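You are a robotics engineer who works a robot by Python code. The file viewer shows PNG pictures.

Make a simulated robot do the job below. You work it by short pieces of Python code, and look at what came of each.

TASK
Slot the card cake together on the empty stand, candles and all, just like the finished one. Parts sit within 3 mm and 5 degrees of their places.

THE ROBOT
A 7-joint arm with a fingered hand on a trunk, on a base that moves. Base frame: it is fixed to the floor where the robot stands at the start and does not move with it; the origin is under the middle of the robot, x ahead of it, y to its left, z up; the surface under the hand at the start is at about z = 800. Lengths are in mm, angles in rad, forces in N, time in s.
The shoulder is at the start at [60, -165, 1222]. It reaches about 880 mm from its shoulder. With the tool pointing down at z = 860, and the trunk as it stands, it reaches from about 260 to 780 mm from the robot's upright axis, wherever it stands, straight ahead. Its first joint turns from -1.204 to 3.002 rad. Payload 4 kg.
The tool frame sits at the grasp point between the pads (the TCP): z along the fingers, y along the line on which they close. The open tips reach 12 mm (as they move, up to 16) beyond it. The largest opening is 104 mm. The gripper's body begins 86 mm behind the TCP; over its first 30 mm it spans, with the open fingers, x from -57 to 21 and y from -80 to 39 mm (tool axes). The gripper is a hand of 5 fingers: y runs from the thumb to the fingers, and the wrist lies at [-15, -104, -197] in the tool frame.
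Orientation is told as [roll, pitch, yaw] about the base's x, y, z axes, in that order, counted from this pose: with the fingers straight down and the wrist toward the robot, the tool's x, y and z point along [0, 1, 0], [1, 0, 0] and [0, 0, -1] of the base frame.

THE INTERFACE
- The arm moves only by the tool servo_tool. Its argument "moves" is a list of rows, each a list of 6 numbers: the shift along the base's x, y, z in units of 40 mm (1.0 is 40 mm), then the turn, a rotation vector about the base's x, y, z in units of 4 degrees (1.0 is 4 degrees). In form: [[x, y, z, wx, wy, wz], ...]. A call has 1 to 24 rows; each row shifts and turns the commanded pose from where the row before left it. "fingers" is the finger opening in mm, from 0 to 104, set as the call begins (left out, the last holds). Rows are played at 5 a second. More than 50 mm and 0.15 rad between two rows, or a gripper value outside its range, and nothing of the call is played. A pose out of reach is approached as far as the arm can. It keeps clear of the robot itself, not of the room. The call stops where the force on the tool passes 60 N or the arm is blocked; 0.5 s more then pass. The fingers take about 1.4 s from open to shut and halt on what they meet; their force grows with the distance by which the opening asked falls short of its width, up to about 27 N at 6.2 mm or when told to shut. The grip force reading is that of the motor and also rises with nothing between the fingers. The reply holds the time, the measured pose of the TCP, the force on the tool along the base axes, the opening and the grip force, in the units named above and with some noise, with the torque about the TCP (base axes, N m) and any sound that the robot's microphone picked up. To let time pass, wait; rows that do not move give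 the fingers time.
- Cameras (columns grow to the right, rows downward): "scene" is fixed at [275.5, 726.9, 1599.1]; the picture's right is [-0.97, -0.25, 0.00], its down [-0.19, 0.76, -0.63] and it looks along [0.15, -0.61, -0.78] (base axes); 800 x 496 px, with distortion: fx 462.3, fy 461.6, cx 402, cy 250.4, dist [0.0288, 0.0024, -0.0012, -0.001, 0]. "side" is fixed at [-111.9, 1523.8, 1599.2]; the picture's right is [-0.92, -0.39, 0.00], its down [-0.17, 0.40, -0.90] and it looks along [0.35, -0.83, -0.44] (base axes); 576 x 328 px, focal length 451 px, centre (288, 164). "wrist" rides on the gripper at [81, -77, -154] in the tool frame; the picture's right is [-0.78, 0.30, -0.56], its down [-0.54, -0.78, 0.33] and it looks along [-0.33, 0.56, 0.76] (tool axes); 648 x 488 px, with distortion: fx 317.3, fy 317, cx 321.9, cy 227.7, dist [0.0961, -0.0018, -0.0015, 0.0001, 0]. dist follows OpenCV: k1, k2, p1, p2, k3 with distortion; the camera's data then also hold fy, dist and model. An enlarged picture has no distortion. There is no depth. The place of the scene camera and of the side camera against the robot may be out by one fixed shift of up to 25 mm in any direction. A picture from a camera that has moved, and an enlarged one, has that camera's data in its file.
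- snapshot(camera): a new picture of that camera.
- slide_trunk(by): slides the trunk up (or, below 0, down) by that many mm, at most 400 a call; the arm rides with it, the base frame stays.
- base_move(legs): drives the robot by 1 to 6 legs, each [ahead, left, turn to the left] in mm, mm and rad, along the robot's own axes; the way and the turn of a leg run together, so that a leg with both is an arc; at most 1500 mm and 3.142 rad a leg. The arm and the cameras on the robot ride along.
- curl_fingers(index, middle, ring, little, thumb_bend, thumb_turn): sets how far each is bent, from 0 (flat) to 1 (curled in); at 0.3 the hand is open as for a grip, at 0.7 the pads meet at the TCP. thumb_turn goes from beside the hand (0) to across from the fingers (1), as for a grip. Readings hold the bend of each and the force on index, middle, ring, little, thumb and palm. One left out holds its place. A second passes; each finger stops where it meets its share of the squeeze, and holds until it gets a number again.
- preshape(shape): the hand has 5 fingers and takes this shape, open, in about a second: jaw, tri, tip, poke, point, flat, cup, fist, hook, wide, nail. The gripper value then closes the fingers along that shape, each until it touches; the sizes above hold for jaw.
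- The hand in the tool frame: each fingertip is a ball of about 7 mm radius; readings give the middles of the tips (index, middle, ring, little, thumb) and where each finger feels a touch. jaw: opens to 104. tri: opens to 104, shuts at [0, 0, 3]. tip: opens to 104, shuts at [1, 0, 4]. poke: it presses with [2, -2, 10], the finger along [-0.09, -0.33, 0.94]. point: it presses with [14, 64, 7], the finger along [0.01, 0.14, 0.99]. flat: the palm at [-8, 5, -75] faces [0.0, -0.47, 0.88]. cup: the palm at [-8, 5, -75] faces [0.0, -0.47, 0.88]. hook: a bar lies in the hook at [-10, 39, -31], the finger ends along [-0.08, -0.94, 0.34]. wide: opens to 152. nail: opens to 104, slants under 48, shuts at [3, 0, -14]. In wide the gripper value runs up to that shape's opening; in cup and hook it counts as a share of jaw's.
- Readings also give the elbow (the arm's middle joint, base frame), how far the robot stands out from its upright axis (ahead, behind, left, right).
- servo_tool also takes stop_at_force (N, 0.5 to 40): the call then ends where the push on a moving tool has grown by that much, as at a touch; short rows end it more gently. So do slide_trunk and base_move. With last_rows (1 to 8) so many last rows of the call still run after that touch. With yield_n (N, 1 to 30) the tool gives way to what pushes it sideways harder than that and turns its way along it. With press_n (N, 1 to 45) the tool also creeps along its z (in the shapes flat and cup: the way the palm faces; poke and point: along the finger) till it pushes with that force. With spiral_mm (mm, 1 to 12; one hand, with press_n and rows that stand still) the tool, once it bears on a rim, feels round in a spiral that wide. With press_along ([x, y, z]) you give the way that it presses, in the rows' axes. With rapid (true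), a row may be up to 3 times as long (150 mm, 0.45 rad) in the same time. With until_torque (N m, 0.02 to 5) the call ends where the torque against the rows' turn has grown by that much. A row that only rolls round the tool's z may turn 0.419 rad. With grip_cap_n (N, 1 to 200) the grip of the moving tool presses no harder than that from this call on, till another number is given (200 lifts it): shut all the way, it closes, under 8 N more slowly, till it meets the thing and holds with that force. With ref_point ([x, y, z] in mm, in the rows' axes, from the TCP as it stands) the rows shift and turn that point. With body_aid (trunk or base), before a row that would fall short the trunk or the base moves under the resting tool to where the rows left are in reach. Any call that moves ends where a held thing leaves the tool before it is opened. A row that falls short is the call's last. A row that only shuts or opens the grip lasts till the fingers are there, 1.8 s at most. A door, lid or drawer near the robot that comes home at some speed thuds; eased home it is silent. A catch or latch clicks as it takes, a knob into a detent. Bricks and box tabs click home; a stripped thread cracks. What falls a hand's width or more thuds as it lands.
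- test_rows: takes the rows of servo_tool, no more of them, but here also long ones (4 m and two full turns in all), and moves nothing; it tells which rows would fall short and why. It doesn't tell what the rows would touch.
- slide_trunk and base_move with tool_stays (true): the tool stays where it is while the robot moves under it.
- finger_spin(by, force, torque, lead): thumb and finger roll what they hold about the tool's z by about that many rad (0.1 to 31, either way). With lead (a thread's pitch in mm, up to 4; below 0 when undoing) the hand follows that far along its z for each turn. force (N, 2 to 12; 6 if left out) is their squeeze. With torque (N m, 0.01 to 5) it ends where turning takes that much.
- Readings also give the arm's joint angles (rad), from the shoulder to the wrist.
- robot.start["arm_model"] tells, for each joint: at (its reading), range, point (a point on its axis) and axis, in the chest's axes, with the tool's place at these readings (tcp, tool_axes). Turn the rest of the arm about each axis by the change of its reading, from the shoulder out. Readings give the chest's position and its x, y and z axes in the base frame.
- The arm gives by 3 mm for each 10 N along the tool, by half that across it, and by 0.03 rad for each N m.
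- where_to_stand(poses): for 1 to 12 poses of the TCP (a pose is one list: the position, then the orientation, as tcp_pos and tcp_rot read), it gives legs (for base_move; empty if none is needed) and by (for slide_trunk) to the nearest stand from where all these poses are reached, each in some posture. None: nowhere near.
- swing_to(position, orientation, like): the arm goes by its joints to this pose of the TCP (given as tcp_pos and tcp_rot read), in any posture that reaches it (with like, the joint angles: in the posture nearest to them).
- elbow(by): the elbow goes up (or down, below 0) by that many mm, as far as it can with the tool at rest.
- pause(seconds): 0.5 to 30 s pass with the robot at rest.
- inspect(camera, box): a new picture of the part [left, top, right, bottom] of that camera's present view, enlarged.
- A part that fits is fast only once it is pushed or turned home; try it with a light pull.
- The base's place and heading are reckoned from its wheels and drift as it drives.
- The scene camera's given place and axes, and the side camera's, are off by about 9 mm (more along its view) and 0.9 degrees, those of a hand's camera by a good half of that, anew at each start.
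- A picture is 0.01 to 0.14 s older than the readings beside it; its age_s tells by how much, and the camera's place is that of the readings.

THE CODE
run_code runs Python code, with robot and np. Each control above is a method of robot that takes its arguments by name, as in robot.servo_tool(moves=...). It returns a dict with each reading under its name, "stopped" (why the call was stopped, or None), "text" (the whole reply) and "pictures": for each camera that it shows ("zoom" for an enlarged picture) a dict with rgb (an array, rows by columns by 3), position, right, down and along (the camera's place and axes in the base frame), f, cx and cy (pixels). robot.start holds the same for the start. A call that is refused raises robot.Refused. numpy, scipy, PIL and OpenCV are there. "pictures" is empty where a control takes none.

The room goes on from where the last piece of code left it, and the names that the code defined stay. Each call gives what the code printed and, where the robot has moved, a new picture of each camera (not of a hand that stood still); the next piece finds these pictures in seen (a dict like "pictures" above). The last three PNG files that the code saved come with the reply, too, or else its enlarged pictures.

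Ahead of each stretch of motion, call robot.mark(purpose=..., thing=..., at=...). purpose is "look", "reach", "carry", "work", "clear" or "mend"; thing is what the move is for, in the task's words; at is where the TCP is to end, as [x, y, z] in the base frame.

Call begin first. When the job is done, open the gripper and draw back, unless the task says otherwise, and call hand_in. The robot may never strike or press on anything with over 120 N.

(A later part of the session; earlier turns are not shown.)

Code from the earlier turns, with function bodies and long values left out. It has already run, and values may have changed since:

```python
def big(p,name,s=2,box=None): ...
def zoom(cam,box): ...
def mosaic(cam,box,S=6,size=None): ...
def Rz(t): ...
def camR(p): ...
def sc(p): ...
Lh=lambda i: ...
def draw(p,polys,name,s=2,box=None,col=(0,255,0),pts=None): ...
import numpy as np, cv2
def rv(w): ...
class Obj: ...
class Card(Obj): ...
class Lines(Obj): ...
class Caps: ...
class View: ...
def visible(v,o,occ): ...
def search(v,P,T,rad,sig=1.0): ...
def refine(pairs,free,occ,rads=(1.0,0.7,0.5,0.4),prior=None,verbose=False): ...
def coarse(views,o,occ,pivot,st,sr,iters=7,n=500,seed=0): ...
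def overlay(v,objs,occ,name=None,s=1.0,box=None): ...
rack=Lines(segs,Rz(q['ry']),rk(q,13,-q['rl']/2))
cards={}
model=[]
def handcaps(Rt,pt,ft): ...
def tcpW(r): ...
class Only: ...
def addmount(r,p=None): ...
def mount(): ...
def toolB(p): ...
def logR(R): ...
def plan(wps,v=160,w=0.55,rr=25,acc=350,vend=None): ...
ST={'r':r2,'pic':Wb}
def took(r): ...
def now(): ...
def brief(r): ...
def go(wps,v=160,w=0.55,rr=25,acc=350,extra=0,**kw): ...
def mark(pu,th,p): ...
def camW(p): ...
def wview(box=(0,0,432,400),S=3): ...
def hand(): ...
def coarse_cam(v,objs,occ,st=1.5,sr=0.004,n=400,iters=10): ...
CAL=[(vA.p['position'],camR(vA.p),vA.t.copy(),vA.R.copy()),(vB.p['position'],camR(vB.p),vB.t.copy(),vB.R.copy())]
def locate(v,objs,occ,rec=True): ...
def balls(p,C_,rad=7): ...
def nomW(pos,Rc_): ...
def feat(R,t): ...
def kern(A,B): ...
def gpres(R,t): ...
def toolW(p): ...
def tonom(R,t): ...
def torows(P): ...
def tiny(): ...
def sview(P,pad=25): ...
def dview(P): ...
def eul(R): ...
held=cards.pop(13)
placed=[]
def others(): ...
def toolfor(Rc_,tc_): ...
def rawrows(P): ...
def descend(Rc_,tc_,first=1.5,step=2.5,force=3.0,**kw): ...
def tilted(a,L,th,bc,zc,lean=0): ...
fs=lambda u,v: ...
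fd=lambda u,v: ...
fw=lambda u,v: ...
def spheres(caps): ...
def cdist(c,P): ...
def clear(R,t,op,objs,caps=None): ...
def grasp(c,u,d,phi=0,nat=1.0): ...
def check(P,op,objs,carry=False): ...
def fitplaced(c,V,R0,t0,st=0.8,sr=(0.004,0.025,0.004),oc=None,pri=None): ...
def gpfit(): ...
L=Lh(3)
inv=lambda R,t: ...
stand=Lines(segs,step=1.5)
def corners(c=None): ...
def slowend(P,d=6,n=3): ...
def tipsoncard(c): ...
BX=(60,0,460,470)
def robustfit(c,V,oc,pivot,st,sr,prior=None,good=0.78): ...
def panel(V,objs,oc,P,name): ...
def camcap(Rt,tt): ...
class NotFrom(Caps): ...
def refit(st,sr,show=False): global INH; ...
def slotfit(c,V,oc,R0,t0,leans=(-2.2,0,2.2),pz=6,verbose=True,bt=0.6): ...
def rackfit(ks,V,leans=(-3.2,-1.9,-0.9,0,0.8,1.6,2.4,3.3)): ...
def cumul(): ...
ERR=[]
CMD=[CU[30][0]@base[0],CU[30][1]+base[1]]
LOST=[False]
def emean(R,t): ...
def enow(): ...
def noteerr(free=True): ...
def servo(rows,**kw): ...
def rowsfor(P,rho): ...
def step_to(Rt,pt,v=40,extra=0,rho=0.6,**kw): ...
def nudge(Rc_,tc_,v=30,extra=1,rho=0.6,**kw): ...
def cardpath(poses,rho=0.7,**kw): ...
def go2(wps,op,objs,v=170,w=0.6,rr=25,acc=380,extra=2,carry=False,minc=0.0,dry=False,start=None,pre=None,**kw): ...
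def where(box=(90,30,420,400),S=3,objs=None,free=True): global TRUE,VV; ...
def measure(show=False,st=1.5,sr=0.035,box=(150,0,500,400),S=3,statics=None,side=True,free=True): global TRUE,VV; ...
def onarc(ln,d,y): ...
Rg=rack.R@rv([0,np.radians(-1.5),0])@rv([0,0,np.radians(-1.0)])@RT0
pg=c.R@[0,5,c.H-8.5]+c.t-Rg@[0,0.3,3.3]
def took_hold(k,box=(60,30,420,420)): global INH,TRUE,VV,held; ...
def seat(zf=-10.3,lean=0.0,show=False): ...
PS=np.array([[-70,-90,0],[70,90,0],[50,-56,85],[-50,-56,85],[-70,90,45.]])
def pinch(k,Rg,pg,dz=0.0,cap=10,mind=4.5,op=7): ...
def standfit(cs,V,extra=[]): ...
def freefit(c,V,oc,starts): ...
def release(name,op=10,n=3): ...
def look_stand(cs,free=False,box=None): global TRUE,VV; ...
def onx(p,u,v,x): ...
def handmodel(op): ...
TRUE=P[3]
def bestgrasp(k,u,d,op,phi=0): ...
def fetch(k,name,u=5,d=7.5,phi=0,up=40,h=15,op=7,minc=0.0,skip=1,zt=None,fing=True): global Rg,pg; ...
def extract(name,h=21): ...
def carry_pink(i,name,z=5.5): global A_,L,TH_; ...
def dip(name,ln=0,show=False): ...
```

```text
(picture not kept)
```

```python
def seat(zf=-6,lean=-1.3,show=False):
    c0=held.R@[0,-L,0]+held.t;th=np.degrees(np.arcsin(held.R[2,1]));z=c0[2];b0=min(c0[1],-L)
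    ps=[tilted(A_,L,th*f,b,z+(zf-z)*(1-f),lean) for f,b in ((0.82,b0-0.3),(0.62,-L-0.8),(0.42,-L-1.0),(0.2,-L-1.0),(0.03,-L-0.7),(0,-L-0.5))]
    r=cardpath(ps,stop_at_force=5);measure(box=BX,st=0.7,sr=0.02,show=show,free=False);corners();print(r['finger forces'],tipsoncard(held).ravel(),clear(*TRUE,0,placed)[:2],clear(*TRUE,9,placed)[:2])
seat()
```

```text
total [-0.79  5.68 -4.78] [-3.83 -0.38  0.13]
tcpW [-23.48   4.73  85.46] rot [-15.95  -6.38   2.17] F [0.64 0.45 0.  ] T [ 0.01 -0.01 -0.05] w 0.0 gf 9.9 stop None t 131.9
cam shift [-0.16  1.05 -0.14] [-0.17  0.03 -0.07] inl 1946 2654 sig [0.05 0.1  0.11]
n [ 1.31 -0.51 -0.82 -0.   -0.22 -0.09]
fit 0.79 [(251, 307, 0.041), (140, 165, 0.049), (173, 241, 0.182)] sig [0.08 0.1  0.12]
card [-21.72  -0.11  -5.56] [ 0.3  -0.93 -0.16] in hand [20.2  -7.62 88.79] [ 5.42 16.4   2.41] true [-23.85   5.32  85.63]
corners [-21.95 -85.31  -6.01] [-21.49  85.09  -5.12] L 85.21
[4.6, 5.1, 0.0, 0.1, 9.8, 0.0] [ 6.4  13.22 -8.68  6.89 -3.03 -4.08 -7.35  4.76 -7.  ] (1.0, 'mid3') (-1.2, 'mid3')
at 132 s; pictures: scene, wrist, side, t1.png
```

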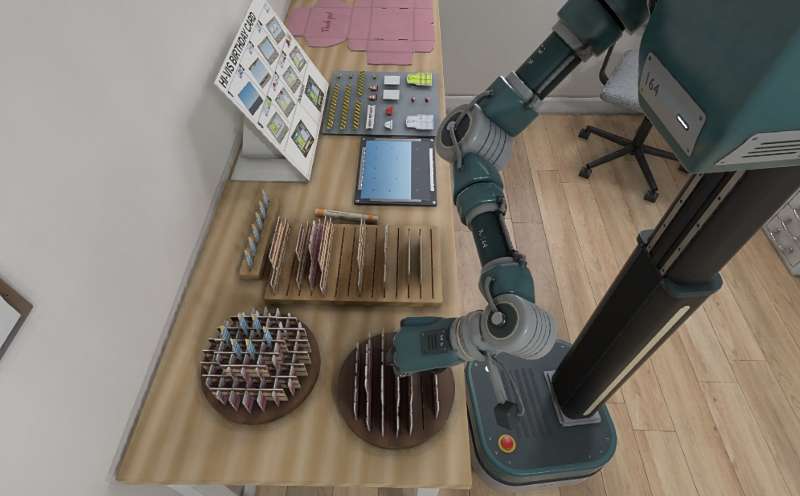

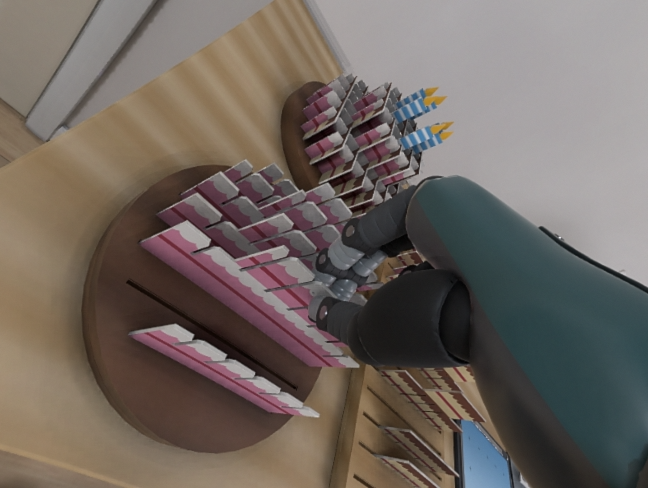

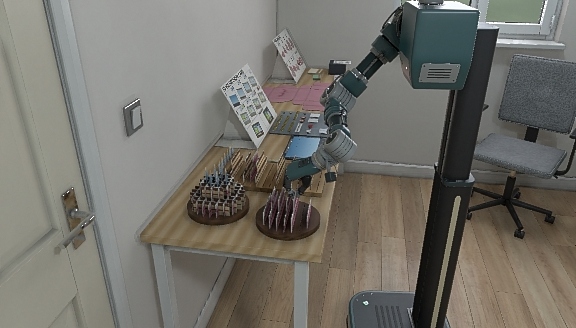

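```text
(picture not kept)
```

```python
held.pos=-1;release('tall pink card',op=9);look_stand([placed[-1],placed[4]])
c=placed[-1];ft=np.array(ST['r']['fingertips'])
if c.t[2]<-9.3 and ft[:2,1].min()-ft[4,1]>18.5:
    fetch(3,'last pink card',d=7.5,phi=-12,op=8,fing=False,minc=-1)
    standfit(placed[2:],[sview(PS),dview(PS)])
```

```text
tcpW [-23.37   4.81  85.56] rot [-15.92  -6.48   2.17] F [-0.44 -0.5  -0.1 ] T [ 0.03 -0.03 -0.01] w 7.4 gf 0.0 stop None t 133.7
[  9.3  11.9   5.   -9.   11.6   3.5  -0.2 -12.9   2.8] [0.1, 0.0, 0.0, 0.0, 0.1, 0.1] gap 10.5
cam shift [-0.3   0.3  -0.03] [-0.08 -0.03 -0.  ] inl 1843 2422 sig [0.06 0.13 0.12]
true [-23.62   4.96  85.74] [-16.    -6.51   2.17]
n [ 1.54 -0.87 -0.71  0.12 -0.38  0.  ]
pink -1 fit 0.73 [-21.79   0.3  -10.65] [ 0.13  0.11 -0.05]
pink 0 fit 0.85 [  0.27  -0.04 -10.6 ] [ 0.11  0.54 -0.06]
grasp [ 160.26 -269.63   75.78] y -1.6 (-2.2, 'tnail', ('brown', 0, [137.0, -274.0]))
rows 14 clear (3.1, 'th3', ('pink', 2, [162.0, -275.0]), [160.0, -270.0, 91.0]) aim [ 160.26 -269.63   90.78] [-12.14  -4.94  -1.57]
tcpW [ 163.02 -268.35   87.63] rot [-11.99  -5.01  -1.7 ] F [0.35 0.53 0.3 ] T [-0.    0.02 -0.01] w 7.4 gf 0.1 stop None t 137.6
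cam shift [ 0.18 -0.04  0.46] [-0.03 -0.07  0.01] inl 854 1244 sig [0.13 0.24 0.16]
true [ 163.36 -268.45   88.25] [-12.02  -5.08  -1.7 ]
n [ 2.79  1.05 -2.27  0.11 -0.13 -0.1 ]
err [ 3.1   1.18 -2.52] [ 0.12 -0.15 -0.11] [ 11.9  11.6 -12.9]
brown 2 fit 0.89 t [ 0.04 -0.1   0.07] rot [ 0.06  1.54 -0.02] top 2.33
pink 2 fit 0.89 t [ 0.05 -0.12  0.04] rot [ 0.03 -0.05 -0.02] top -0.03
brown 0 fit 0.87 t [-0.23 -0.1   0.01] rot [ 0.05  3.18 -0.03] top 4.49
grasp [ 163.2  -269.75   75.83] y -1.6 (-0.5, 'tnail', ('brown', 0, [137.0, -275.0]))
pink 2 fit 0.8 t [0.24 0.27 0.08] rot [0.06 2.03 0.01] top 3.61
pink 1 fit 0.66 t [0.14 0.02 0.02] rot [ 0.04  0.1  -0.01] top 0.31
pink 0 fit 0.83 t [ 0.22 -0.07 -0.02] rot [ 0.01  0.15 -0.05] top 0.48
pink 1 fit 0.63 t [0.28 0.32 0.07] rot [-0.03  0.08 -0.02] top 0.42
at 138 s; pictures: scene, wrist, side, t0.png, t1.png
```

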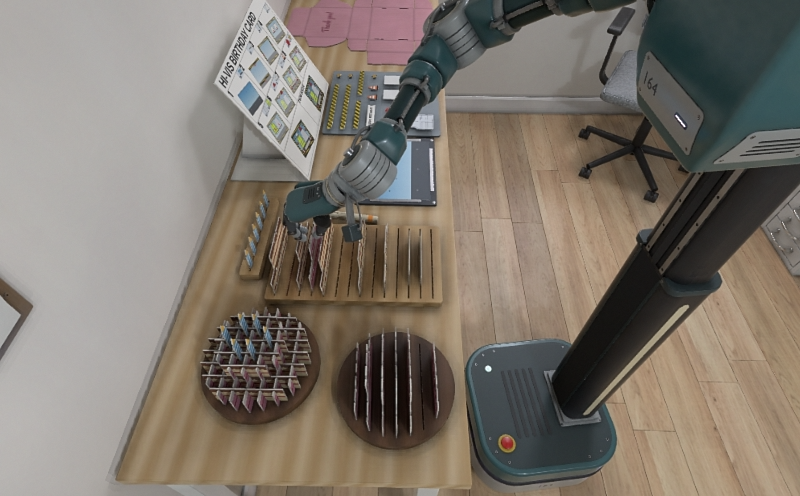

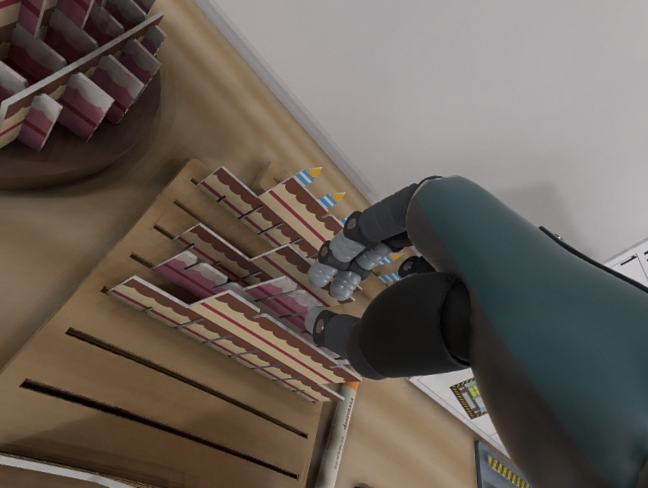

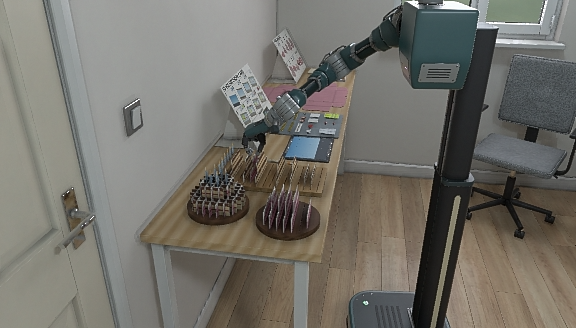

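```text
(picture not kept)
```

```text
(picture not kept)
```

```python
bias=np.array([1.5,0.4,-1.1,0,0,0]);CMD[1]=CMD[1]+bias[:3]
for j in range(1,6): ERR[-j]=(ERR[-j][0],ERR[-j][1]-bias)
SINCE=[9]
def noteerr(free=True):
    e=emean(*TRUE);n=enow()-e
    if LOST[0]: SINCE[0]=0;LOST[0]=False;g=1.0
    elif free: SINCE[0]+=1;g=1/(SINCE[0]+1) if SINCE[0]<5 else 0.0
    else: g=0.0
    CMD[0]=rv(n[3:]*g)@CMD[0];CMD[1]=CMD[1]+n[:3]*g
    if free and g==0: ERR.append((feat(*TRUE),enow()))
    print('n',n*np.r_[1,1,1,57.3,57.3,57.3],round(g,2))
ok=pinch(3,Rg,pg+[1.8,0,0],mind=3.6,op=10) and extract('last pink card')
if ok: carry_pink(-2,'last pink card')
```

```text
step [  1.64  -1.3  -12.42] [-0.12  0.15  0.11]
tcpW [ 165.23 -268.81   75.41] rot [-12.1   -5.09  -1.7 ] F [ 0.03  0.51 -0.9 ] T [-0.   -0.01 -0.02] w 7.4 gf 0.1 stop None t 138.7
cam shift [ 0.08 -0.41  0.01] [ 0.07 -0.03  0.01] inl 973 1194 sig [0.11 0.19 0.14]
true [ 165.39 -269.06   75.32] [-12.03  -5.12  -1.69]
n [ 1.46  1.16 -1.43  0.18 -0.27 -0.16] 0.0
err [ 0.39  0.69 -0.51] tips [10.76 13.94 -9.   10.74 -2.64 -5.71 -3.25  5.79 -8.02] clear (0.4, 'tnail', ('brown', 0, [137.0, -275.0]))
tcpW [ 165.07 -269.15   75.36] rot [-12.1   -5.06  -1.71] F [-0.99  0.16  0.9 ] T [ 0.01 -0.    0.04] w 0.0 gf 9.7 stop None t 140.1
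[[8.0, 5.9, 4.4], [-8.6, 5.2, 4.5]] [-0.2, -5.3, 3.0] [4.7, 5.2, 0.2, 0.0, 9.9, 0.0]
cam shift [-0.01 -0.27 -0.02] [ 0.04 -0.03  0.02] inl 801 1028 sig [0.13 0.22 0.15]
n [ 1.23  0.93 -1.46  0.16 -0.24 -0.16] 0.0
0.92 true [ 165.16 -269.29   75.29] card [ 161.54 -275.24  -14.22] [ 0.23  2.59 -2.17] in hand [ 12.6  -11.65  88.13] [ 7.9  12.14  0.2 ]
tips [ 6.83 13.81 -9.41  6.67 -2.76 -6.05 -7.21  5.66 -9.01]
tcpW [ 163.3  -271.14   98.61] rot [-11.93  -5.08  -1.69] F [-0.63  0.37 -0.1 ] T [-0.    0.02  0.  ] w 0.0 gf 10.0 stop None t 141.6
[4.5, 5.0, 0.1, 0.0, 9.5, 0.0]
cam shift [-0.78  0.63 -0.58] [-0.09 -0.05 -0.03] inl 878 1143 sig [0.13 0.24 0.15]
n [ 2.22 -0.53  0.54  0.2  -0.28 -0.19] 0.0
fit 0.91 [(246, 276, 0.029), (285, 306, 0.075)] sig [0.07 0.11 0.18]
card [ 161.46 -276.59    8.6 ] [ 0.38  0.84 -2.3 ] in hand [12.76 -9.22 88.49] [ 6.2  12.29  0.5 ] true [ 162.57 -270.74   98.28]
[ 6.89 13.93 -9.57  6.86 -2.62 -6.16 -7.11  5.76 -8.73]
rows 18 clear (10.9, 'inail', ('pink', 1, [-22.0, 0.0]), [-44.0, 4.0, 99.0]) aim [-44.45   3.86  99.35] [-9.29 -6.21  0.33]
tcpW [-44.73   1.65  99.23] rot [-9.32 -6.55  0.15] F [-0.08  0.85 -0.2 ] T [ 0.01  0.02 -0.03] w 0.0 gf 10.1 stop None t 146.6
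[4.6, 4.9, 0.0, 0.0, 9.5, 0.0] []
cam shift [0.42 0.41 1.1 ] [-0.01  0.11 -0.1 ] inl 2387 2959 sig [0.05 0.09 0.1 ]
n [-0.29 -1.97  0.83 -0.04 -0.24 -0.25] 0.0
fit 0.84 [(283, 317, 0.038), (169, 191, 0.054), (202, 271, 0.16)] sig [0.06 0.1  0.11]
card [-43.07   0.13   9.87] [ 2.99 -0.7  -0.64] in hand [12.9  -8.43 89.02] [ 5.77 12.28  0.91] true [-44.73   1.89 100.19]
corners [-43.88 -75.98   5.9 ] [-42.26  76.23  13.85] L 76.21
[ 6.67 13.96 -9.16  6.78 -2.6  -5.75 -7.28  5.7  -8.2 ]
at 147 s; pictures: scene, wrist, side, t0.png, t1.png
```

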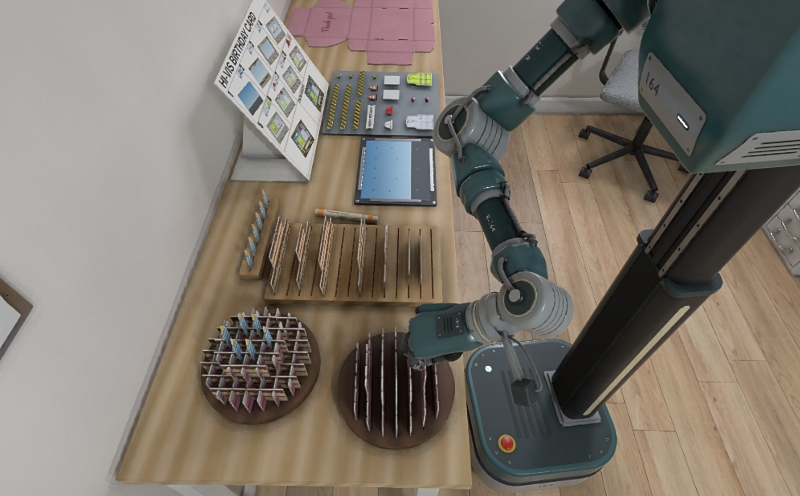

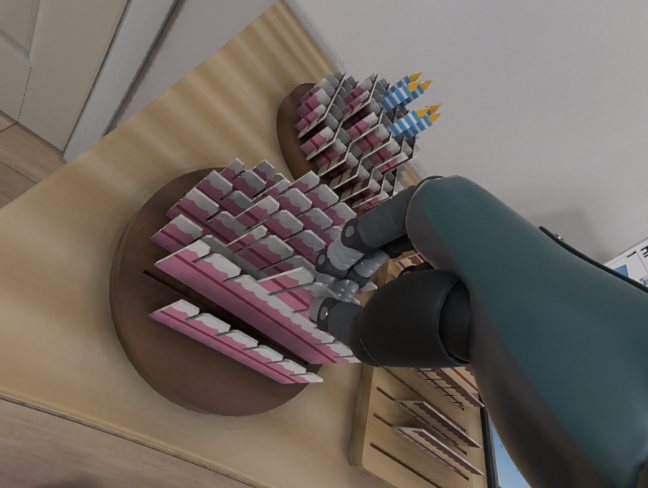

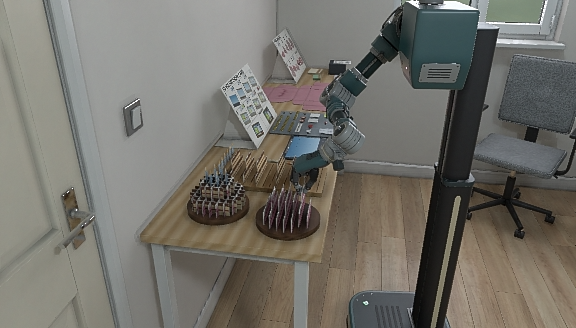

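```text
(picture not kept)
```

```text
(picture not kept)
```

```python
dip('last pink card',-0.8)
c0=held.R@[0,-L,0]+held.t
if c0[2]<-3 and abs(c0[0]-A_)<0.7 and c0[1]<-L+1.3: seat(-5.5,-1.2)
```

```text
total [ -1.11  -0.98 -10.38] [ 0.02 -0.1   0.6 ]
tcpW [-45.74   2.35  86.63] rot [-9.24 -6.47  0.72] F [ 0.31 -0.39  0.4 ] T [0.   0.01 0.  ] w 0.0 gf 10.0 stop None t 148.5
cam shift [-0.02 -0.58  0.22] [-0.01  0.09  0.06] inl 2195 2744 sig [0.05 0.09 0.1 ]
n [-0.16 -0.25 -2.57  0.01  0.06 -0.03] 0.0
fit 0.84 [(227, 263, 0.042), (139, 157, 0.051), (171, 223, 0.159)] sig [0.09 0.1  0.14]
card [-43.83   0.23  -3.56] [ 3.08 -0.93  0.02] in hand [12.96 -7.94 89.05] [ 5.44 12.32  1.  ] true [-45.84   1.83  86.75]
corners [-43.74 -75.87  -7.66] [-43.91  76.33   0.54] L 76.21
[ 6.68 13.97 -9.21  6.82 -2.58 -5.79 -7.25  5.7  -8.16] (3.0, 'mid3')
total [-0.59  4.13 -2.17] [-3.08 -0.27 -0.07]
tcpW [-46.85   5.71  86.44] rot [-11.87  -6.81   0.97] F [-0.07  0.12 -0.5 ] T [-0.02  0.01 -0.03] w 0.0 gf 10.0 stop None t 150.2
cam shift [ 0.47  0.49 -0.17] [-0.06  0.11 -0.02] inl 2150 2692 sig [0.05 0.09 0.1 ]
n [-0.33 -0.09  0.09  0.4  -0.01  0.1 ] 0.0
fit 0.84 [(225, 262, 0.047), (139, 154, 0.056), (164, 215, 0.163)] sig [0.09 0.1  0.14]
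card [-43.8    0.12  -3.92] [ 0.35 -1.49 -0.04] in hand [12.89 -7.6  89.13] [ 5.21 12.26  1.16] true [-46.66   6.03  86.22]
corners [-43.83 -76.09  -4.38] [-43.76  76.33  -3.46] L 76.21
[4.7, 4.8, 0.1, 0.0, 9.5, 0.1] [ 6.66 13.97 -9.2   6.86 -2.58 -5.8  -7.25  5.67 -8.1 ] (3.4, 'mid2') (1.6, 'mid3')
at 150 s; pictures: scene, wrist, side, t0.png, t1.png
```

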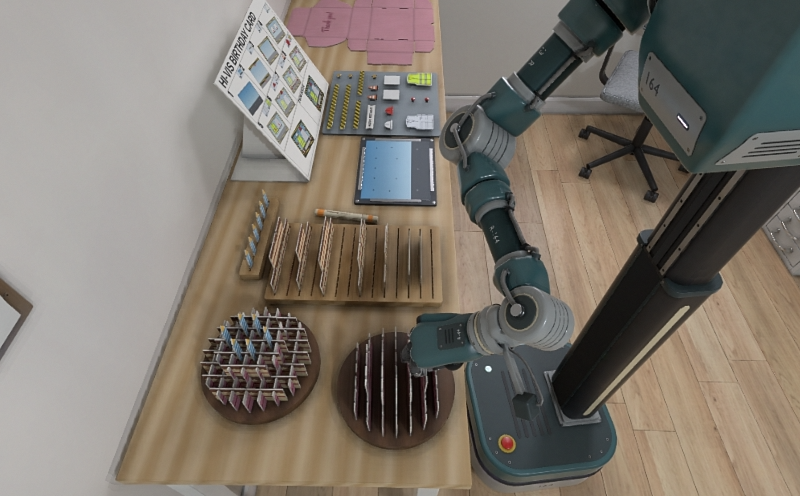

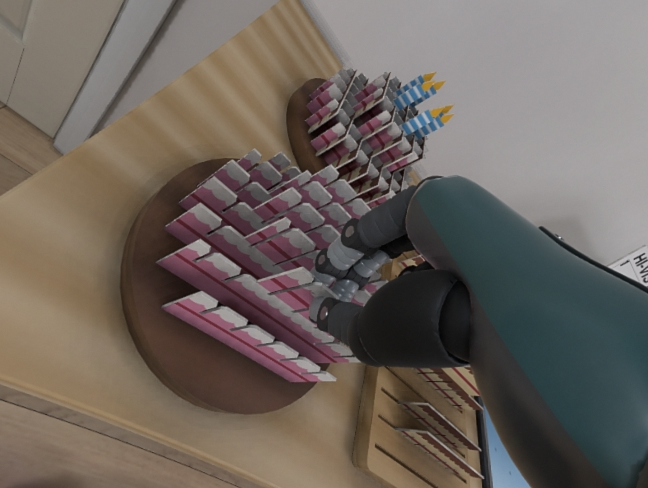

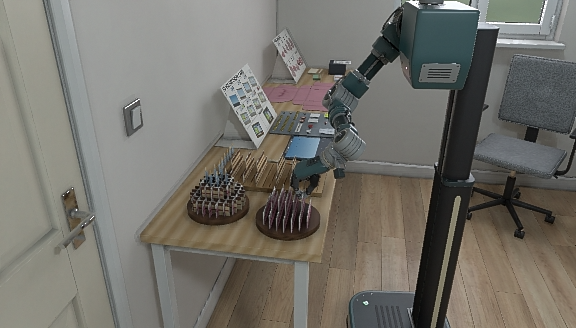

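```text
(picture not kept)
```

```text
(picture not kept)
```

```python
r=cardpath([tilted(A_,L,0.1,-L-0.3,-5.5,-1.0),tilted(A_,L,0,-L-0.3,-6.3,-0.7)],stop_at_force=5)
held.pos=-2;release('last pink card',op=9);look_stand([placed[-1],placed[-2]])
```

```text
total [ 1.03  0.12 -2.39] [-0.35  0.79  0.03]
tcpW [-46.38   6.12  83.23] rot [-12.4   -6.01   1.16] F [ 0.53 -0.35  0.6 ] T [-0.02  0.01  0.03] w 0.0 gf 9.9 stop None t 151.0
tcpW [-46.5    6.33  83.32] rot [-12.37  -6.04   1.16] F [-0.59 -0.26  0.  ] T [ 0.03 -0.02  0.  ] w 8.1 gf 0.0 stop None t 152.9
[  9.1  10.7   3.9  -7.3  10.2   3.9  -0.7 -11.6   2.9] [0.0, 0.1, 0.1, 0.1, 0.1, 0.1] gap 7.799999999999997
cam shift [ 0.43 -0.39  0.11] [ 0.03 -0.06 -0.06] inl 1954 2394 sig [0.05 0.1  0.11]
true [-46.06   5.9   83.47] [-12.35  -6.09   1.09]
n [-0.67 -0.3  -0.29  0.2  -0.18  0.09] 0.0
pink -2 fit 0.81 [-43.7    0.38 -10.64] [ 0.11  0.06 -0.  ]
pink -1 fit 0.82 [-21.93   0.42 -10.74] [ 0.23  1.81 -0.05]
at 153 s; pictures: scene, wrist, side, t1.png
```

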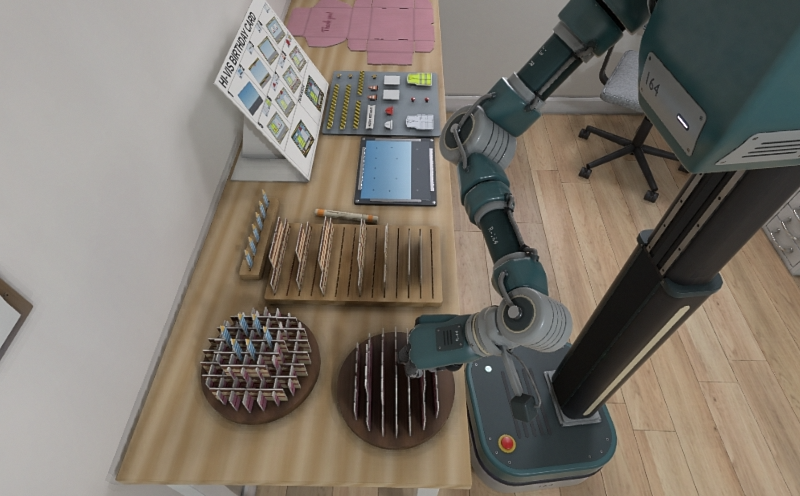

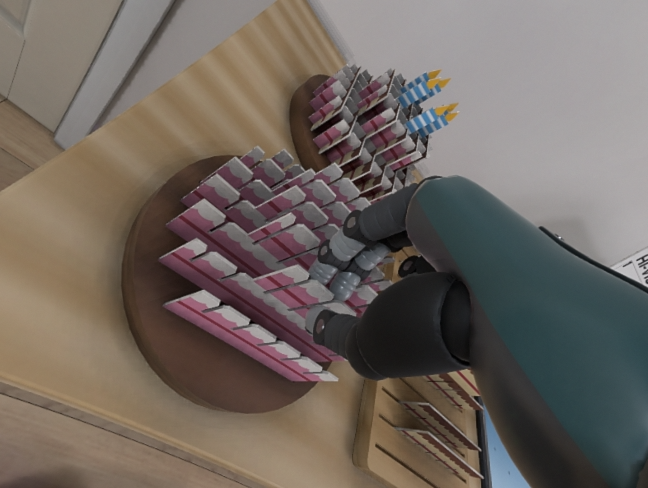

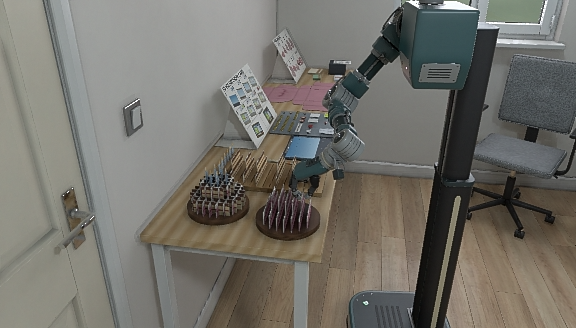

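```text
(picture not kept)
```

```python
NAT=rv(np.radians([0,-5.3,0]))@rv(np.radians([0,0,0.5]))
fetch(4,'widest brown card',u=0,d=7.5,phi=0,op=8,fing=False,minc=-1,up=36)
standfit(placed,[sview(PS),dview(PS)])
```

```text
grasp [ 141.08 -274.63   65.61] y 0.4 (13.7, 'mid2', ('brown', 2, [186.0, -276.0]))
rows 15 clear (4.3, 'mid3', ('brown', 0, [137.0, -275.0]), [141.0, -275.0, 81.0]) aim [ 141.08 -274.63   80.61] [-0.18 -5.19 -1.64]
tcpW [ 142.15 -275.57   80.14] rot [-0.03 -5.2  -1.78] F [-0.79 -0.62 -0.2 ] T [0.01 0.01 0.02] w 8.1 gf 0.0 stop None t 156.9
cam shift [ 0.15  0.17 -0.55] [-0.03  0.02 -0.07] inl 849 1083 sig [0.15 0.23 0.14]
true [ 142.14 -275.56   79.59] [-0.05 -5.17 -1.85]
n [ 1.05 -0.94 -1.01  0.13  0.01 -0.2 ] 0.0
err [ 1.06 -0.93 -1.02] [ 0.13  0.01 -0.2 ] [ 10.7  10.2 -11.6]
brown 0 fit 0.9 t [-0.26 -0.09  0.03] rot [ 0.05  3.2  -0.03] top 4.48
grasp [ 141.07 -274.63   65.62] y 0.4 (13.8, 'mid2', ('brown', 2, [186.0, -276.0]))
pink 3 fit 0.77 t [0.38 0.09 0.11] rot [0.01 0.09 0.03] top 0.47
pink 3 fit 0.79 t [ 0.22 -0.08  0.11] rot [0.05 0.2  0.06] top 0.41
pink 2 fit 0.8 t [0.24 0.27 0.09] rot [0.06 2.03 0.01] top 3.61
pink 1 fit 0.64 t [ 0.17 -0.    0.03] rot [ 0.04  0.08 -0.  ] top 0.31
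pink 0 fit 0.81 t [ 0.22 -0.05 -0.02] rot [ 0.01  0.16 -0.05] top 0.49
pink 1 fit 0.82 t [ 0.05  0.24 -0.07] rot [-0.03  1.84 -0.06] top 3.1
pink 2 fit 0.71 t [0.37 0.35 0.04] rot [-0.    0.04  0.02] top 0.43
at 157 s; pictures: scene, wrist, side, t0.png
```

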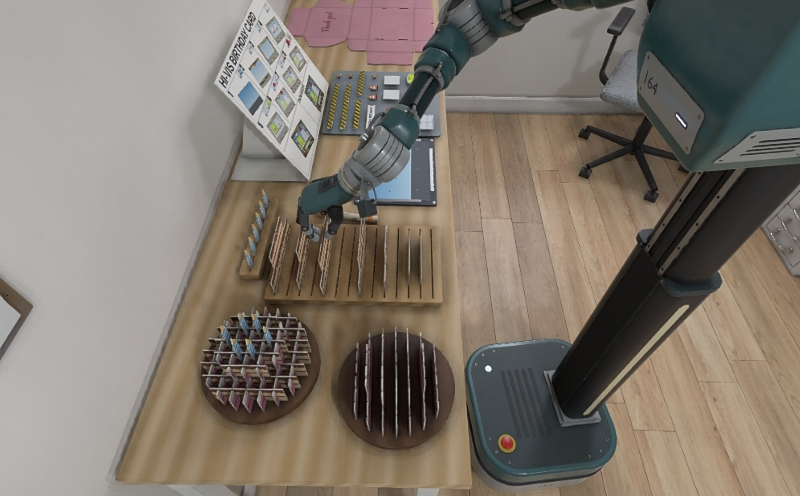

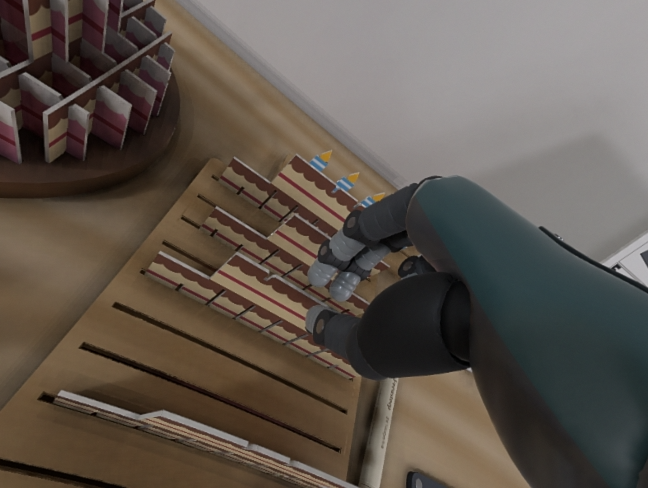

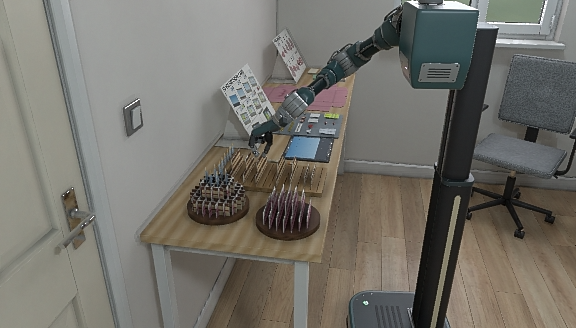

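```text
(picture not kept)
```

```python
ok=pinch(4,Rg,pg+[-1.5,0,0],op=8) and extract('widest brown card')
RBR=Rz(np.pi/2)
def brownpath(j,zb,a=0.0,zt=None):
    Rt,pt=toolfor(RBR,np.array([a,22*j,zb]));R,t=TRUE;zt=zt or t[2]+(104-held.t[2])
    Rm=rv(logR(Rt@R.T)*0.15)@R
    return [(R,np.array([t[0],t[1],zt])),(Rt,np.array([pt[0],pt[1]-8,zt+3])),(Rt,pt)]
if ok:
    P=go2(brownpath(0,91,1.1),0,others(),rr=[25,14],carry=True,v=170,w=0.7,acc=300,dry=True);print(robot.test_rows(moves=rowsfor(P,0))['text'][:300])
```

```text
step [ -2.57   0.94 -13.97] [-0.13 -0.01  0.2 ]
tcpW [ 140.55 -273.44   66.4 ] rot [-0.07 -5.2  -1.79] F [ 1.58  0.51 -0.1 ] T [ 0.   -0.03  0.03] w 8.1 gf 0.0 stop None t 158.3
cam shift [-1.05 -0.43 -0.24] [ 0.01  0.03 -0.06] inl 819 1013 sig [0.13 0.21 0.13]
true [ 139.34 -273.92   66.1 ] [-0.06 -5.16 -1.85]
n [ 0.36  0.19 -0.1   0.2   0.03 -0.32] 0.0
err [-0.23  0.71  0.47] tips [ 4.71  8.89 -6.26  4.84 -8.01 -6.46 -9.17  0.61 -7.73] clear (15.5, 'mid2', ('brown', 2, [186.0, -276.0]))
tcpW [ 140.7  -273.47   66.47] rot [-0.06 -5.2  -1.79] F [-0.65  0.28  0.4 ] T [ 0.01 -0.    0.03] w 0.1 gf 9.7 stop None t 159.6
[[8.3, 5.9, 3.7], [-9.1, 6.2, 3.1]] [0.5, -5.8, 3.1] [4.2, 5.0, 0.0, 0.0, 9.2, 0.1]
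cam shift [-1.01 -0.25 -0.18] [-0.01  0.03 -0.08] inl 631 819 sig [0.16 0.25 0.18]
n [ 0.51  0.24  0.06  0.19  0.03 -0.33] 0.0
0.86 true [ 139.49 -273.86   66.26] card [ 137.38 -275.21  -14.17] [-0.27  1.84 -2.29] in hand [-1.44 -9.3  79.92] [ 7.01 -0.33  0.41]
tips [ 6.76  9.27 -6.91  6.92 -7.63 -7.2  -7.14  0.97 -8.07]
tcpW [ 136.98 -271.66   87.23] rot [ 0.01 -5.26 -1.91] F [ 1.04 -0.38  0.4 ] T [-0.01 -0.02 -0.02] w 0.1 gf 9.8 stop None t 161.3
[4.4, 4.9, 0.0, 0.0, 9.5, 0.1]
cam shift [ 0.81 -2.01 -0.11] [-0.08  0.03  0.01] inl 714 880 sig [0.14 0.27 0.15]
n [ 0.95  0.24  0.01  0.19 -0.04 -0.37] 0.0
fit 0.88 [(328, 373, 0.032), (366, 414, 0.069)] sig [0.04 0.06 0.13]
card [ 137.03 -275.86    6.72] [-0.7   0.73 -3.32] in hand [-2.04 -7.96 80.1 ] [ 5.97 -0.77  1.38] true [ 137.72 -273.87   87.21]
[ 6.65  9.46 -6.94  7.09 -7.43 -7.35 -7.13  0.93 -7.9 ]
rows 22 clear (7.1, 'card', ('pink', 2, [44.0, 0.0]), [0.0, -0.0, 172.0]) aim [  0.05  -0.45 171.51] [ 5.31 -4.1  91.29]
every row is in reach
fingertips at the last pose, as now bent (base frame): [[333.0, 413.0, 988.0], [350.0, 418.0, 988.0], [372.0, 405.0, 1055.0], [383.0, 408.0, 1060.0], [345.0, 404.0, 988.0]]
at 161 s; pictures: scene, wrist, side, t0.png, t1.png
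```

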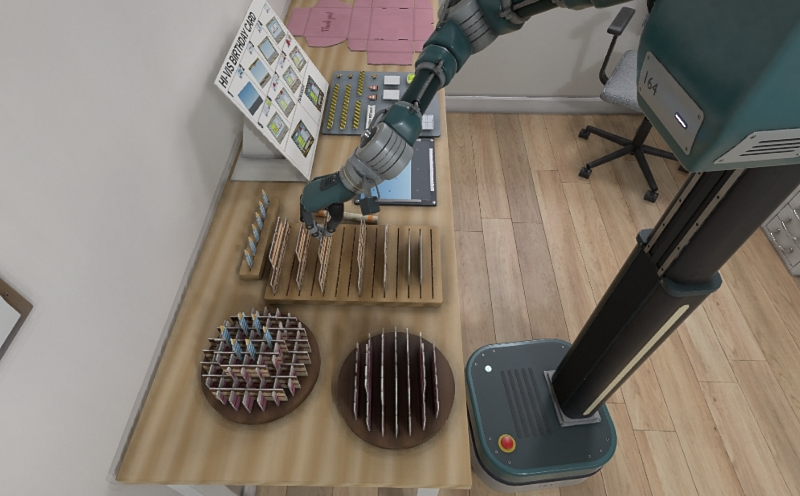

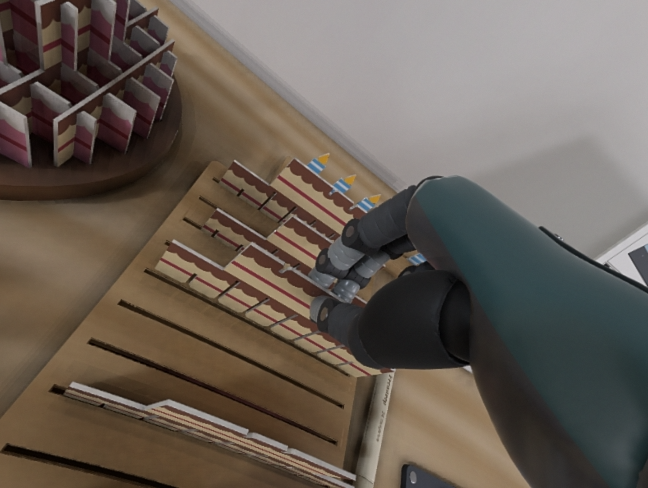

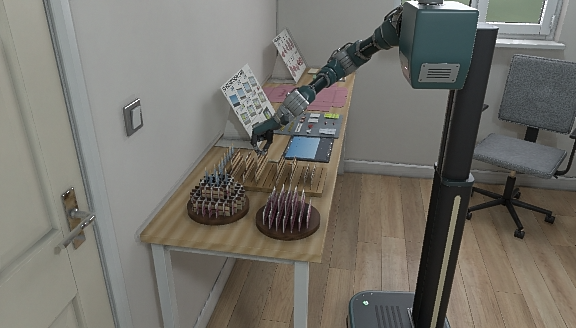

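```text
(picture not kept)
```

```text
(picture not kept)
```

```python
def locate(v,objs,occ,rec=True,st=1.5):
    t0,R0=v.t.copy(),v.R.copy();best=None
    for k,s_ in enumerate((st,2.5,4,6)):
        v.t,v.R=t0.copy(),R0.copy();coarse_cam(v,objs,occ,st=s_,sr=0.003*s_,n=400+200*k)
        s,sg=refine([(v,o) for o in objs],[v],occ,rads=(0.8,0.5,0.4));f=sum(a[0] for a in s)/max(1,sum(a[1] for a in s))
        if best is None or f>best[0]: best=(f,v.t.copy(),v.R.copy(),sum(a[1] for a in s),sg)
        if f>0.62: break
    f,v.t,v.R,n,sg=best
    print('cam shift',v.t-t0,np.degrees(logR(v.R@R0.T)),'inl',round(f,2),n,'sig',sg[:3])
    if rec: CAL.append((v.p['position'],camR(v.p),v.t.copy(),v.R.copy()))
def carry_brown(j,name,zb=92,a=0.3,show=False,zt=None,**kw):
    global J_
    J_=j;wps=brownpath(j,zb,a,zt);mark('carry',name,wps[-1][1]-[0,0,zb-16])
    r=go2(wps,0,others(),rr=[25,12],carry=True,minc=3,v=175,w=0.72,acc=300,extra=3)
    print(r['finger forces'],[l for l in r['text'].split('\n') if 'reach' in l])
    if r['finger forces'][4]<2: print('LOST');return
    measure(box=BXB,st=1.2,sr=0.02,show=show,statics=[stand]+model+placed);corners();print(tipsoncard(held).ravel())
BXB=(100,60,520,470)
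carry_brown(0,'widest brown card',95,1.1,show=True,zt=TRUE[1][2]+102)
```

```text
rows 21 clear (11.0, 'card', ('pink', 2, [44.0, 0.0]), [0.0, -0.0, 176.0]) aim [  0.05  -0.45 175.51] [ 5.31 -4.1  91.29]
tcpW [ -2.84  -2.38 175.34] rot [ 5.75 -4.25 91.05] F [-0.61  0.06 -0.1 ] T [-0.01  0.02  0.  ] w 0.1 gf 10.1 stop None t 166.1
[4.3, 5.0, 0.0, 0.1, 9.5, 0.0] []
cam shift [ 1.8  -0.27  1.7 ] [0.25 0.14 0.13] inl 0.74 2472 sig [0.12 0.19 0.13]
n [-1.66 -1.38  1.73  0.63  0.34 -0.09] 0.0
fit 0.85 [(301, 369, 0.047), (444, 496, 0.053), (503, 604, 0.147)] sig [0.03 0.04 0.05]
card [-0.56 -0.36 96.24] [ 0.13 -0.62 89.8 ] in hand [-2.51 -7.88 80.59] [ 5.98 -0.99  1.48] true [ -1.6   -1.83 177.24]
corners [87.43 -0.67 96.04] [-88.56  -0.05  96.43] L 88.0
[ 6.48  9.64 -6.41  6.96 -7.25 -6.88 -7.28  1.09 -7.41]
at 166 s; pictures: scene, wrist, side
```

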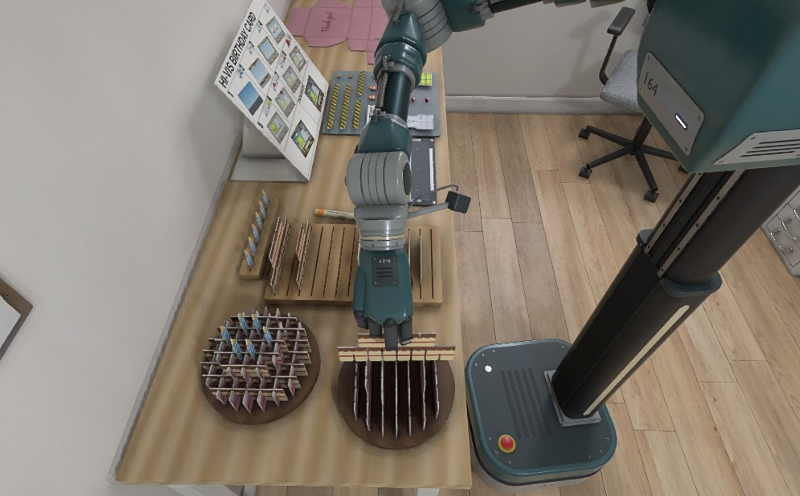

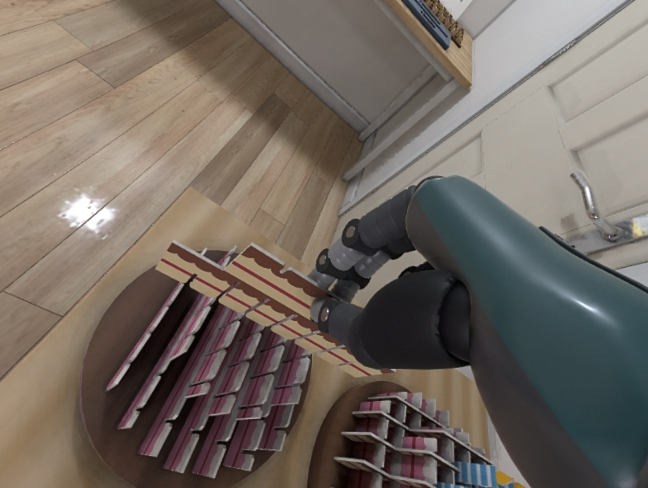

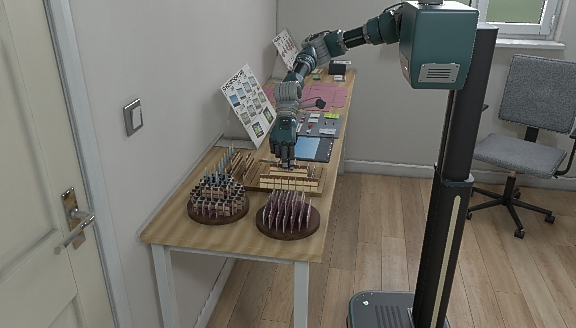

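```python
BXB=(40,190,520,488)
def bpose(a,b,z,tilt=0,lean=0):
    R=RBR@rv([np.radians(tilt),0,0])@rv([0,np.radians(lean),0]);return R,np.array([a,b,z])
def bstat():
    corners();print(ST['r']['finger forces'],tipsoncard(held).ravel(),clear(*TRUE,0,placed)[:2])
mark('work','widest brown card into the slots',toolfor(*bpose(0.3,0,16))[1]);held.zmin=1
r=cardpath([bpose(1.1,0.1,z) for z in (93,89,85.5,82,78,73,68,63,58,53,49,47)],stop_at_force=3);measure(box=BXB,st=0.8,sr=0.012,free=False);bstat()
```

```text
total [  1.49   1.33 -49.23] [-0.62 -0.13  0.2 ]
tcpW [  0.74  -1.9  127.86] rot [ 5.78 -4.   91.15] F [-0.55  0.25  0.  ] T [-0.02 -0.    0.  ] w 0.1 gf 10.1 stop None t 169.1
cam shift [0.27 1.64 0.29] [-0.05  0.02  0.02] inl 0.65 2226 sig [0.12 0.18 0.13]
n [ 0.8  -0.05  0.27  0.27  0.22 -0.22] 0.0
fit 0.78 [(191, 245, 0.048), (343, 424, 0.06), (348, 455, 0.18)] sig [0.04 0.05 0.06]
card [ 1.9   0.27 47.25] [ 0.19 -0.09 89.78] in hand [-2.52 -8.09 80.36] [ 6.07 -0.98  1.5 ] true [  0.92  -0.36 128.04]
corners [89.9  -0.08 46.96] [-86.1    0.61  47.53] L 88.0
[4.2, 5.1, 0.0, 0.0, 9.5, 0.0] [ 6.58  9.68 -6.62  7.06 -7.21 -7.08 -7.18  1.12 -7.63] (32.5, 'th3')
at 169 s; pictures: scene, wrist, side, t1.png
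```

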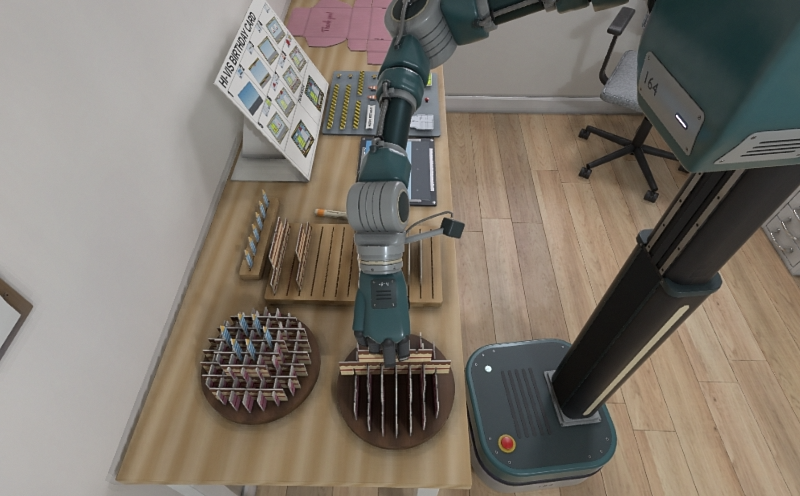

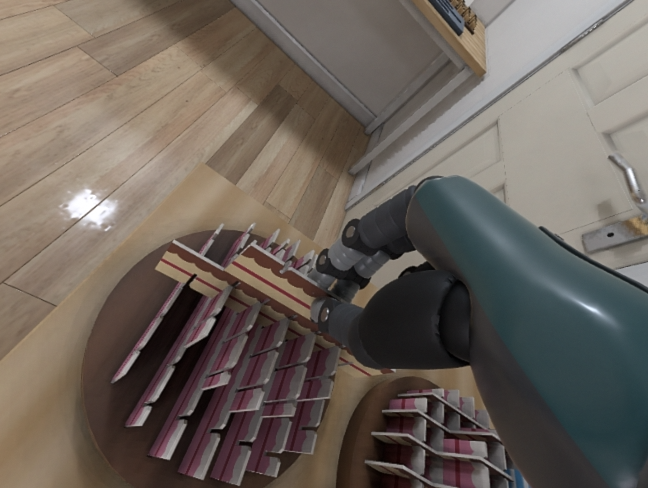

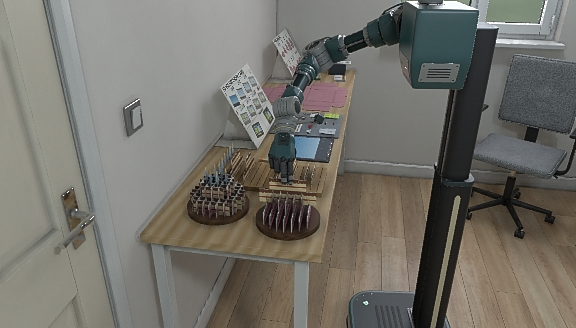

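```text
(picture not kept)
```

```python
r=cardpath([bpose(a,0.1,z) for a,z in ((1.0,45),(1.0,42.5),(0.9,40),(0.7,37),(0.4,33.5),(0.3,29.5),(0.3,25.5),(0.3,22),(0.3,19),(0.3,16.8))],stop_at_force=5);measure(box=BXB,st=0.8,sr=0.012,free=False);bstat()
```

```text
total [ -1.87  -0.05 -30.45] [-0.09 -0.19  0.22]
tcpW [ -1.18  -0.34 106.45] rot [ 5.18 -4.06 91.8 ] F [-0.06 -0.61  0.7 ] T [-0.02  0.01  0.01] w 0.1 gf 10.5 stop stopped in row 9: the force on the tool changed by as much as was asked; the commanded pose now lies on the row's line, as far along as the tool got t 171.4
cam shift [ 1.75 -2.72  2.68] [0.36 0.38 0.41] inl 0.4 2095 sig [0.16 0.3  0.21]
n [ 1.8  -1.08 12.81  0.26  0.11  0.59] 1.0
fit 0.58 [(81, 299, 0.124), (339, 473, 0.094), (351, 559, 0.294)] sig [0.05 0.06 0.09]
card [-3.38  0.22 22.48] [-1.15  2.4  87.27] in hand [ 2.31 -7.61 87.47] [ 8.57 -2.16  4.92] true [  0.3   -1.46 110.22]
corners [84.51 -3.9  24.25] [-91.27   4.33  20.71] L 88.0
[1.8, 2.6, 0.0, 0.1, 4.6, 0.0] [  1.49   3.37   0.55   3.01 -13.44  -0.17 -11.67  -5.97  -1.22] (14.7, 'th3')
at 177 s; pictures: scene, wrist, side
```

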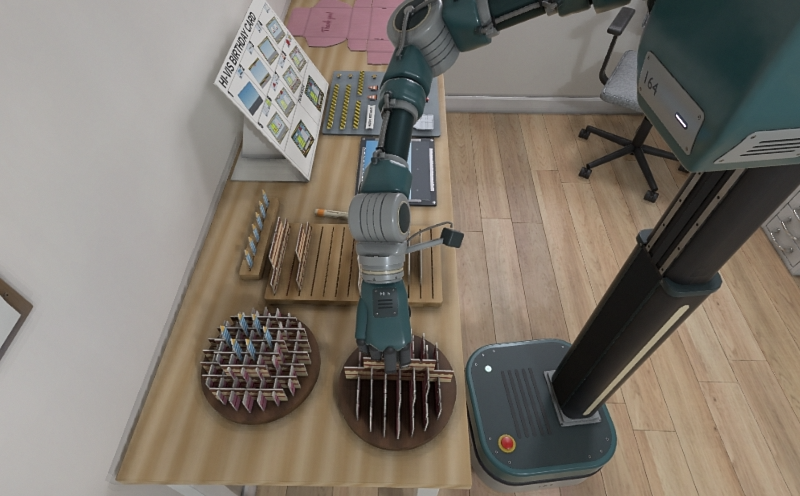

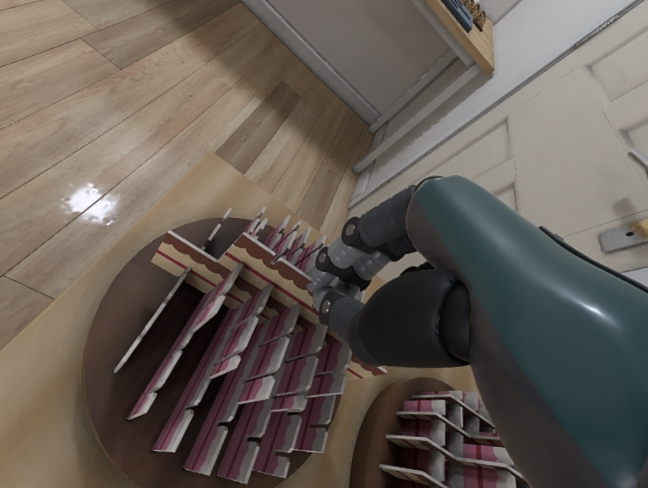

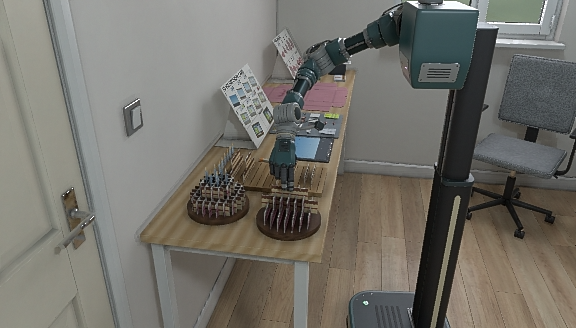

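```python
CAL.pop();gpfit();print(ST['r']['text'])
A=mosaic('scene',[328,325,465,455]);B=zoom('side',[250,178,330,242]);Cw=mosaic('wrist',[80,190,420,488],S=3)
draw(sc(A),[l for l in stand.lines() if np.linalg.norm(l[0]-l[1])<6],'p1.png',1.4);big(B,'p2.png',2.2);big(Cw,'p3.png',1.1)
```

```text
clock: 171.4
tcp_pos: [342.4, 412.1, 925.7]
tcp_rot: [0.01, -0.097, 1.861]
contact_force: [0.1, -0.6, 0.7]
ft_torque: [-0.02, 0.0, 0.01]
width: 0.1
grip_force: 10.5
shape: tri
bend: [0.7, 0.71, 1.0, 1.0, 0.74, 1.0]
finger forces: [1.8, 2.6, 0.0, 0.1, 4.6, 0.0]
fingertips: [[9.0, 7.7, 4.0], [-9.4, 4.1, 3.4], [-25.1, -4.2, -66.1], [-37.2, -5.4, -70.0], [2.0, -1.6, 1.1]]
touch: [[9.0, 4.1, 3.4], [-9.1, 2.6, 3.0], -, -, [1.2, 1.9, 1.4]]
joint angles: [1.094, 0.358, -1.724, 1.545, 1.403, -0.55, -0.408]
elbow: [392.3, -2.1, 1219.0]
joints allow a turn about the tool's z of: [0.0, -2.618]
trunk travel left (down, up): [-865.0, 45.0]
robot x, y, heading: [-26.2, 125.5, 0.348]
stands out: [505.0, 240.0, 240.0, 336.0]
chest position: [-18.5, 125.8, 1370.5]
chest axes: [[0.9393, 0.3432, -0.0027], [-0.3432, 0.9393, 0.0014], [0.003, -0.0004, 1.0]]
stopped in row 9: the force on the tool changed by as much as was asked; the commanded pose now lies on the row's line, as far along as the tool got
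at 178 s; pictures: p1.png, p2.png, p3.png
```

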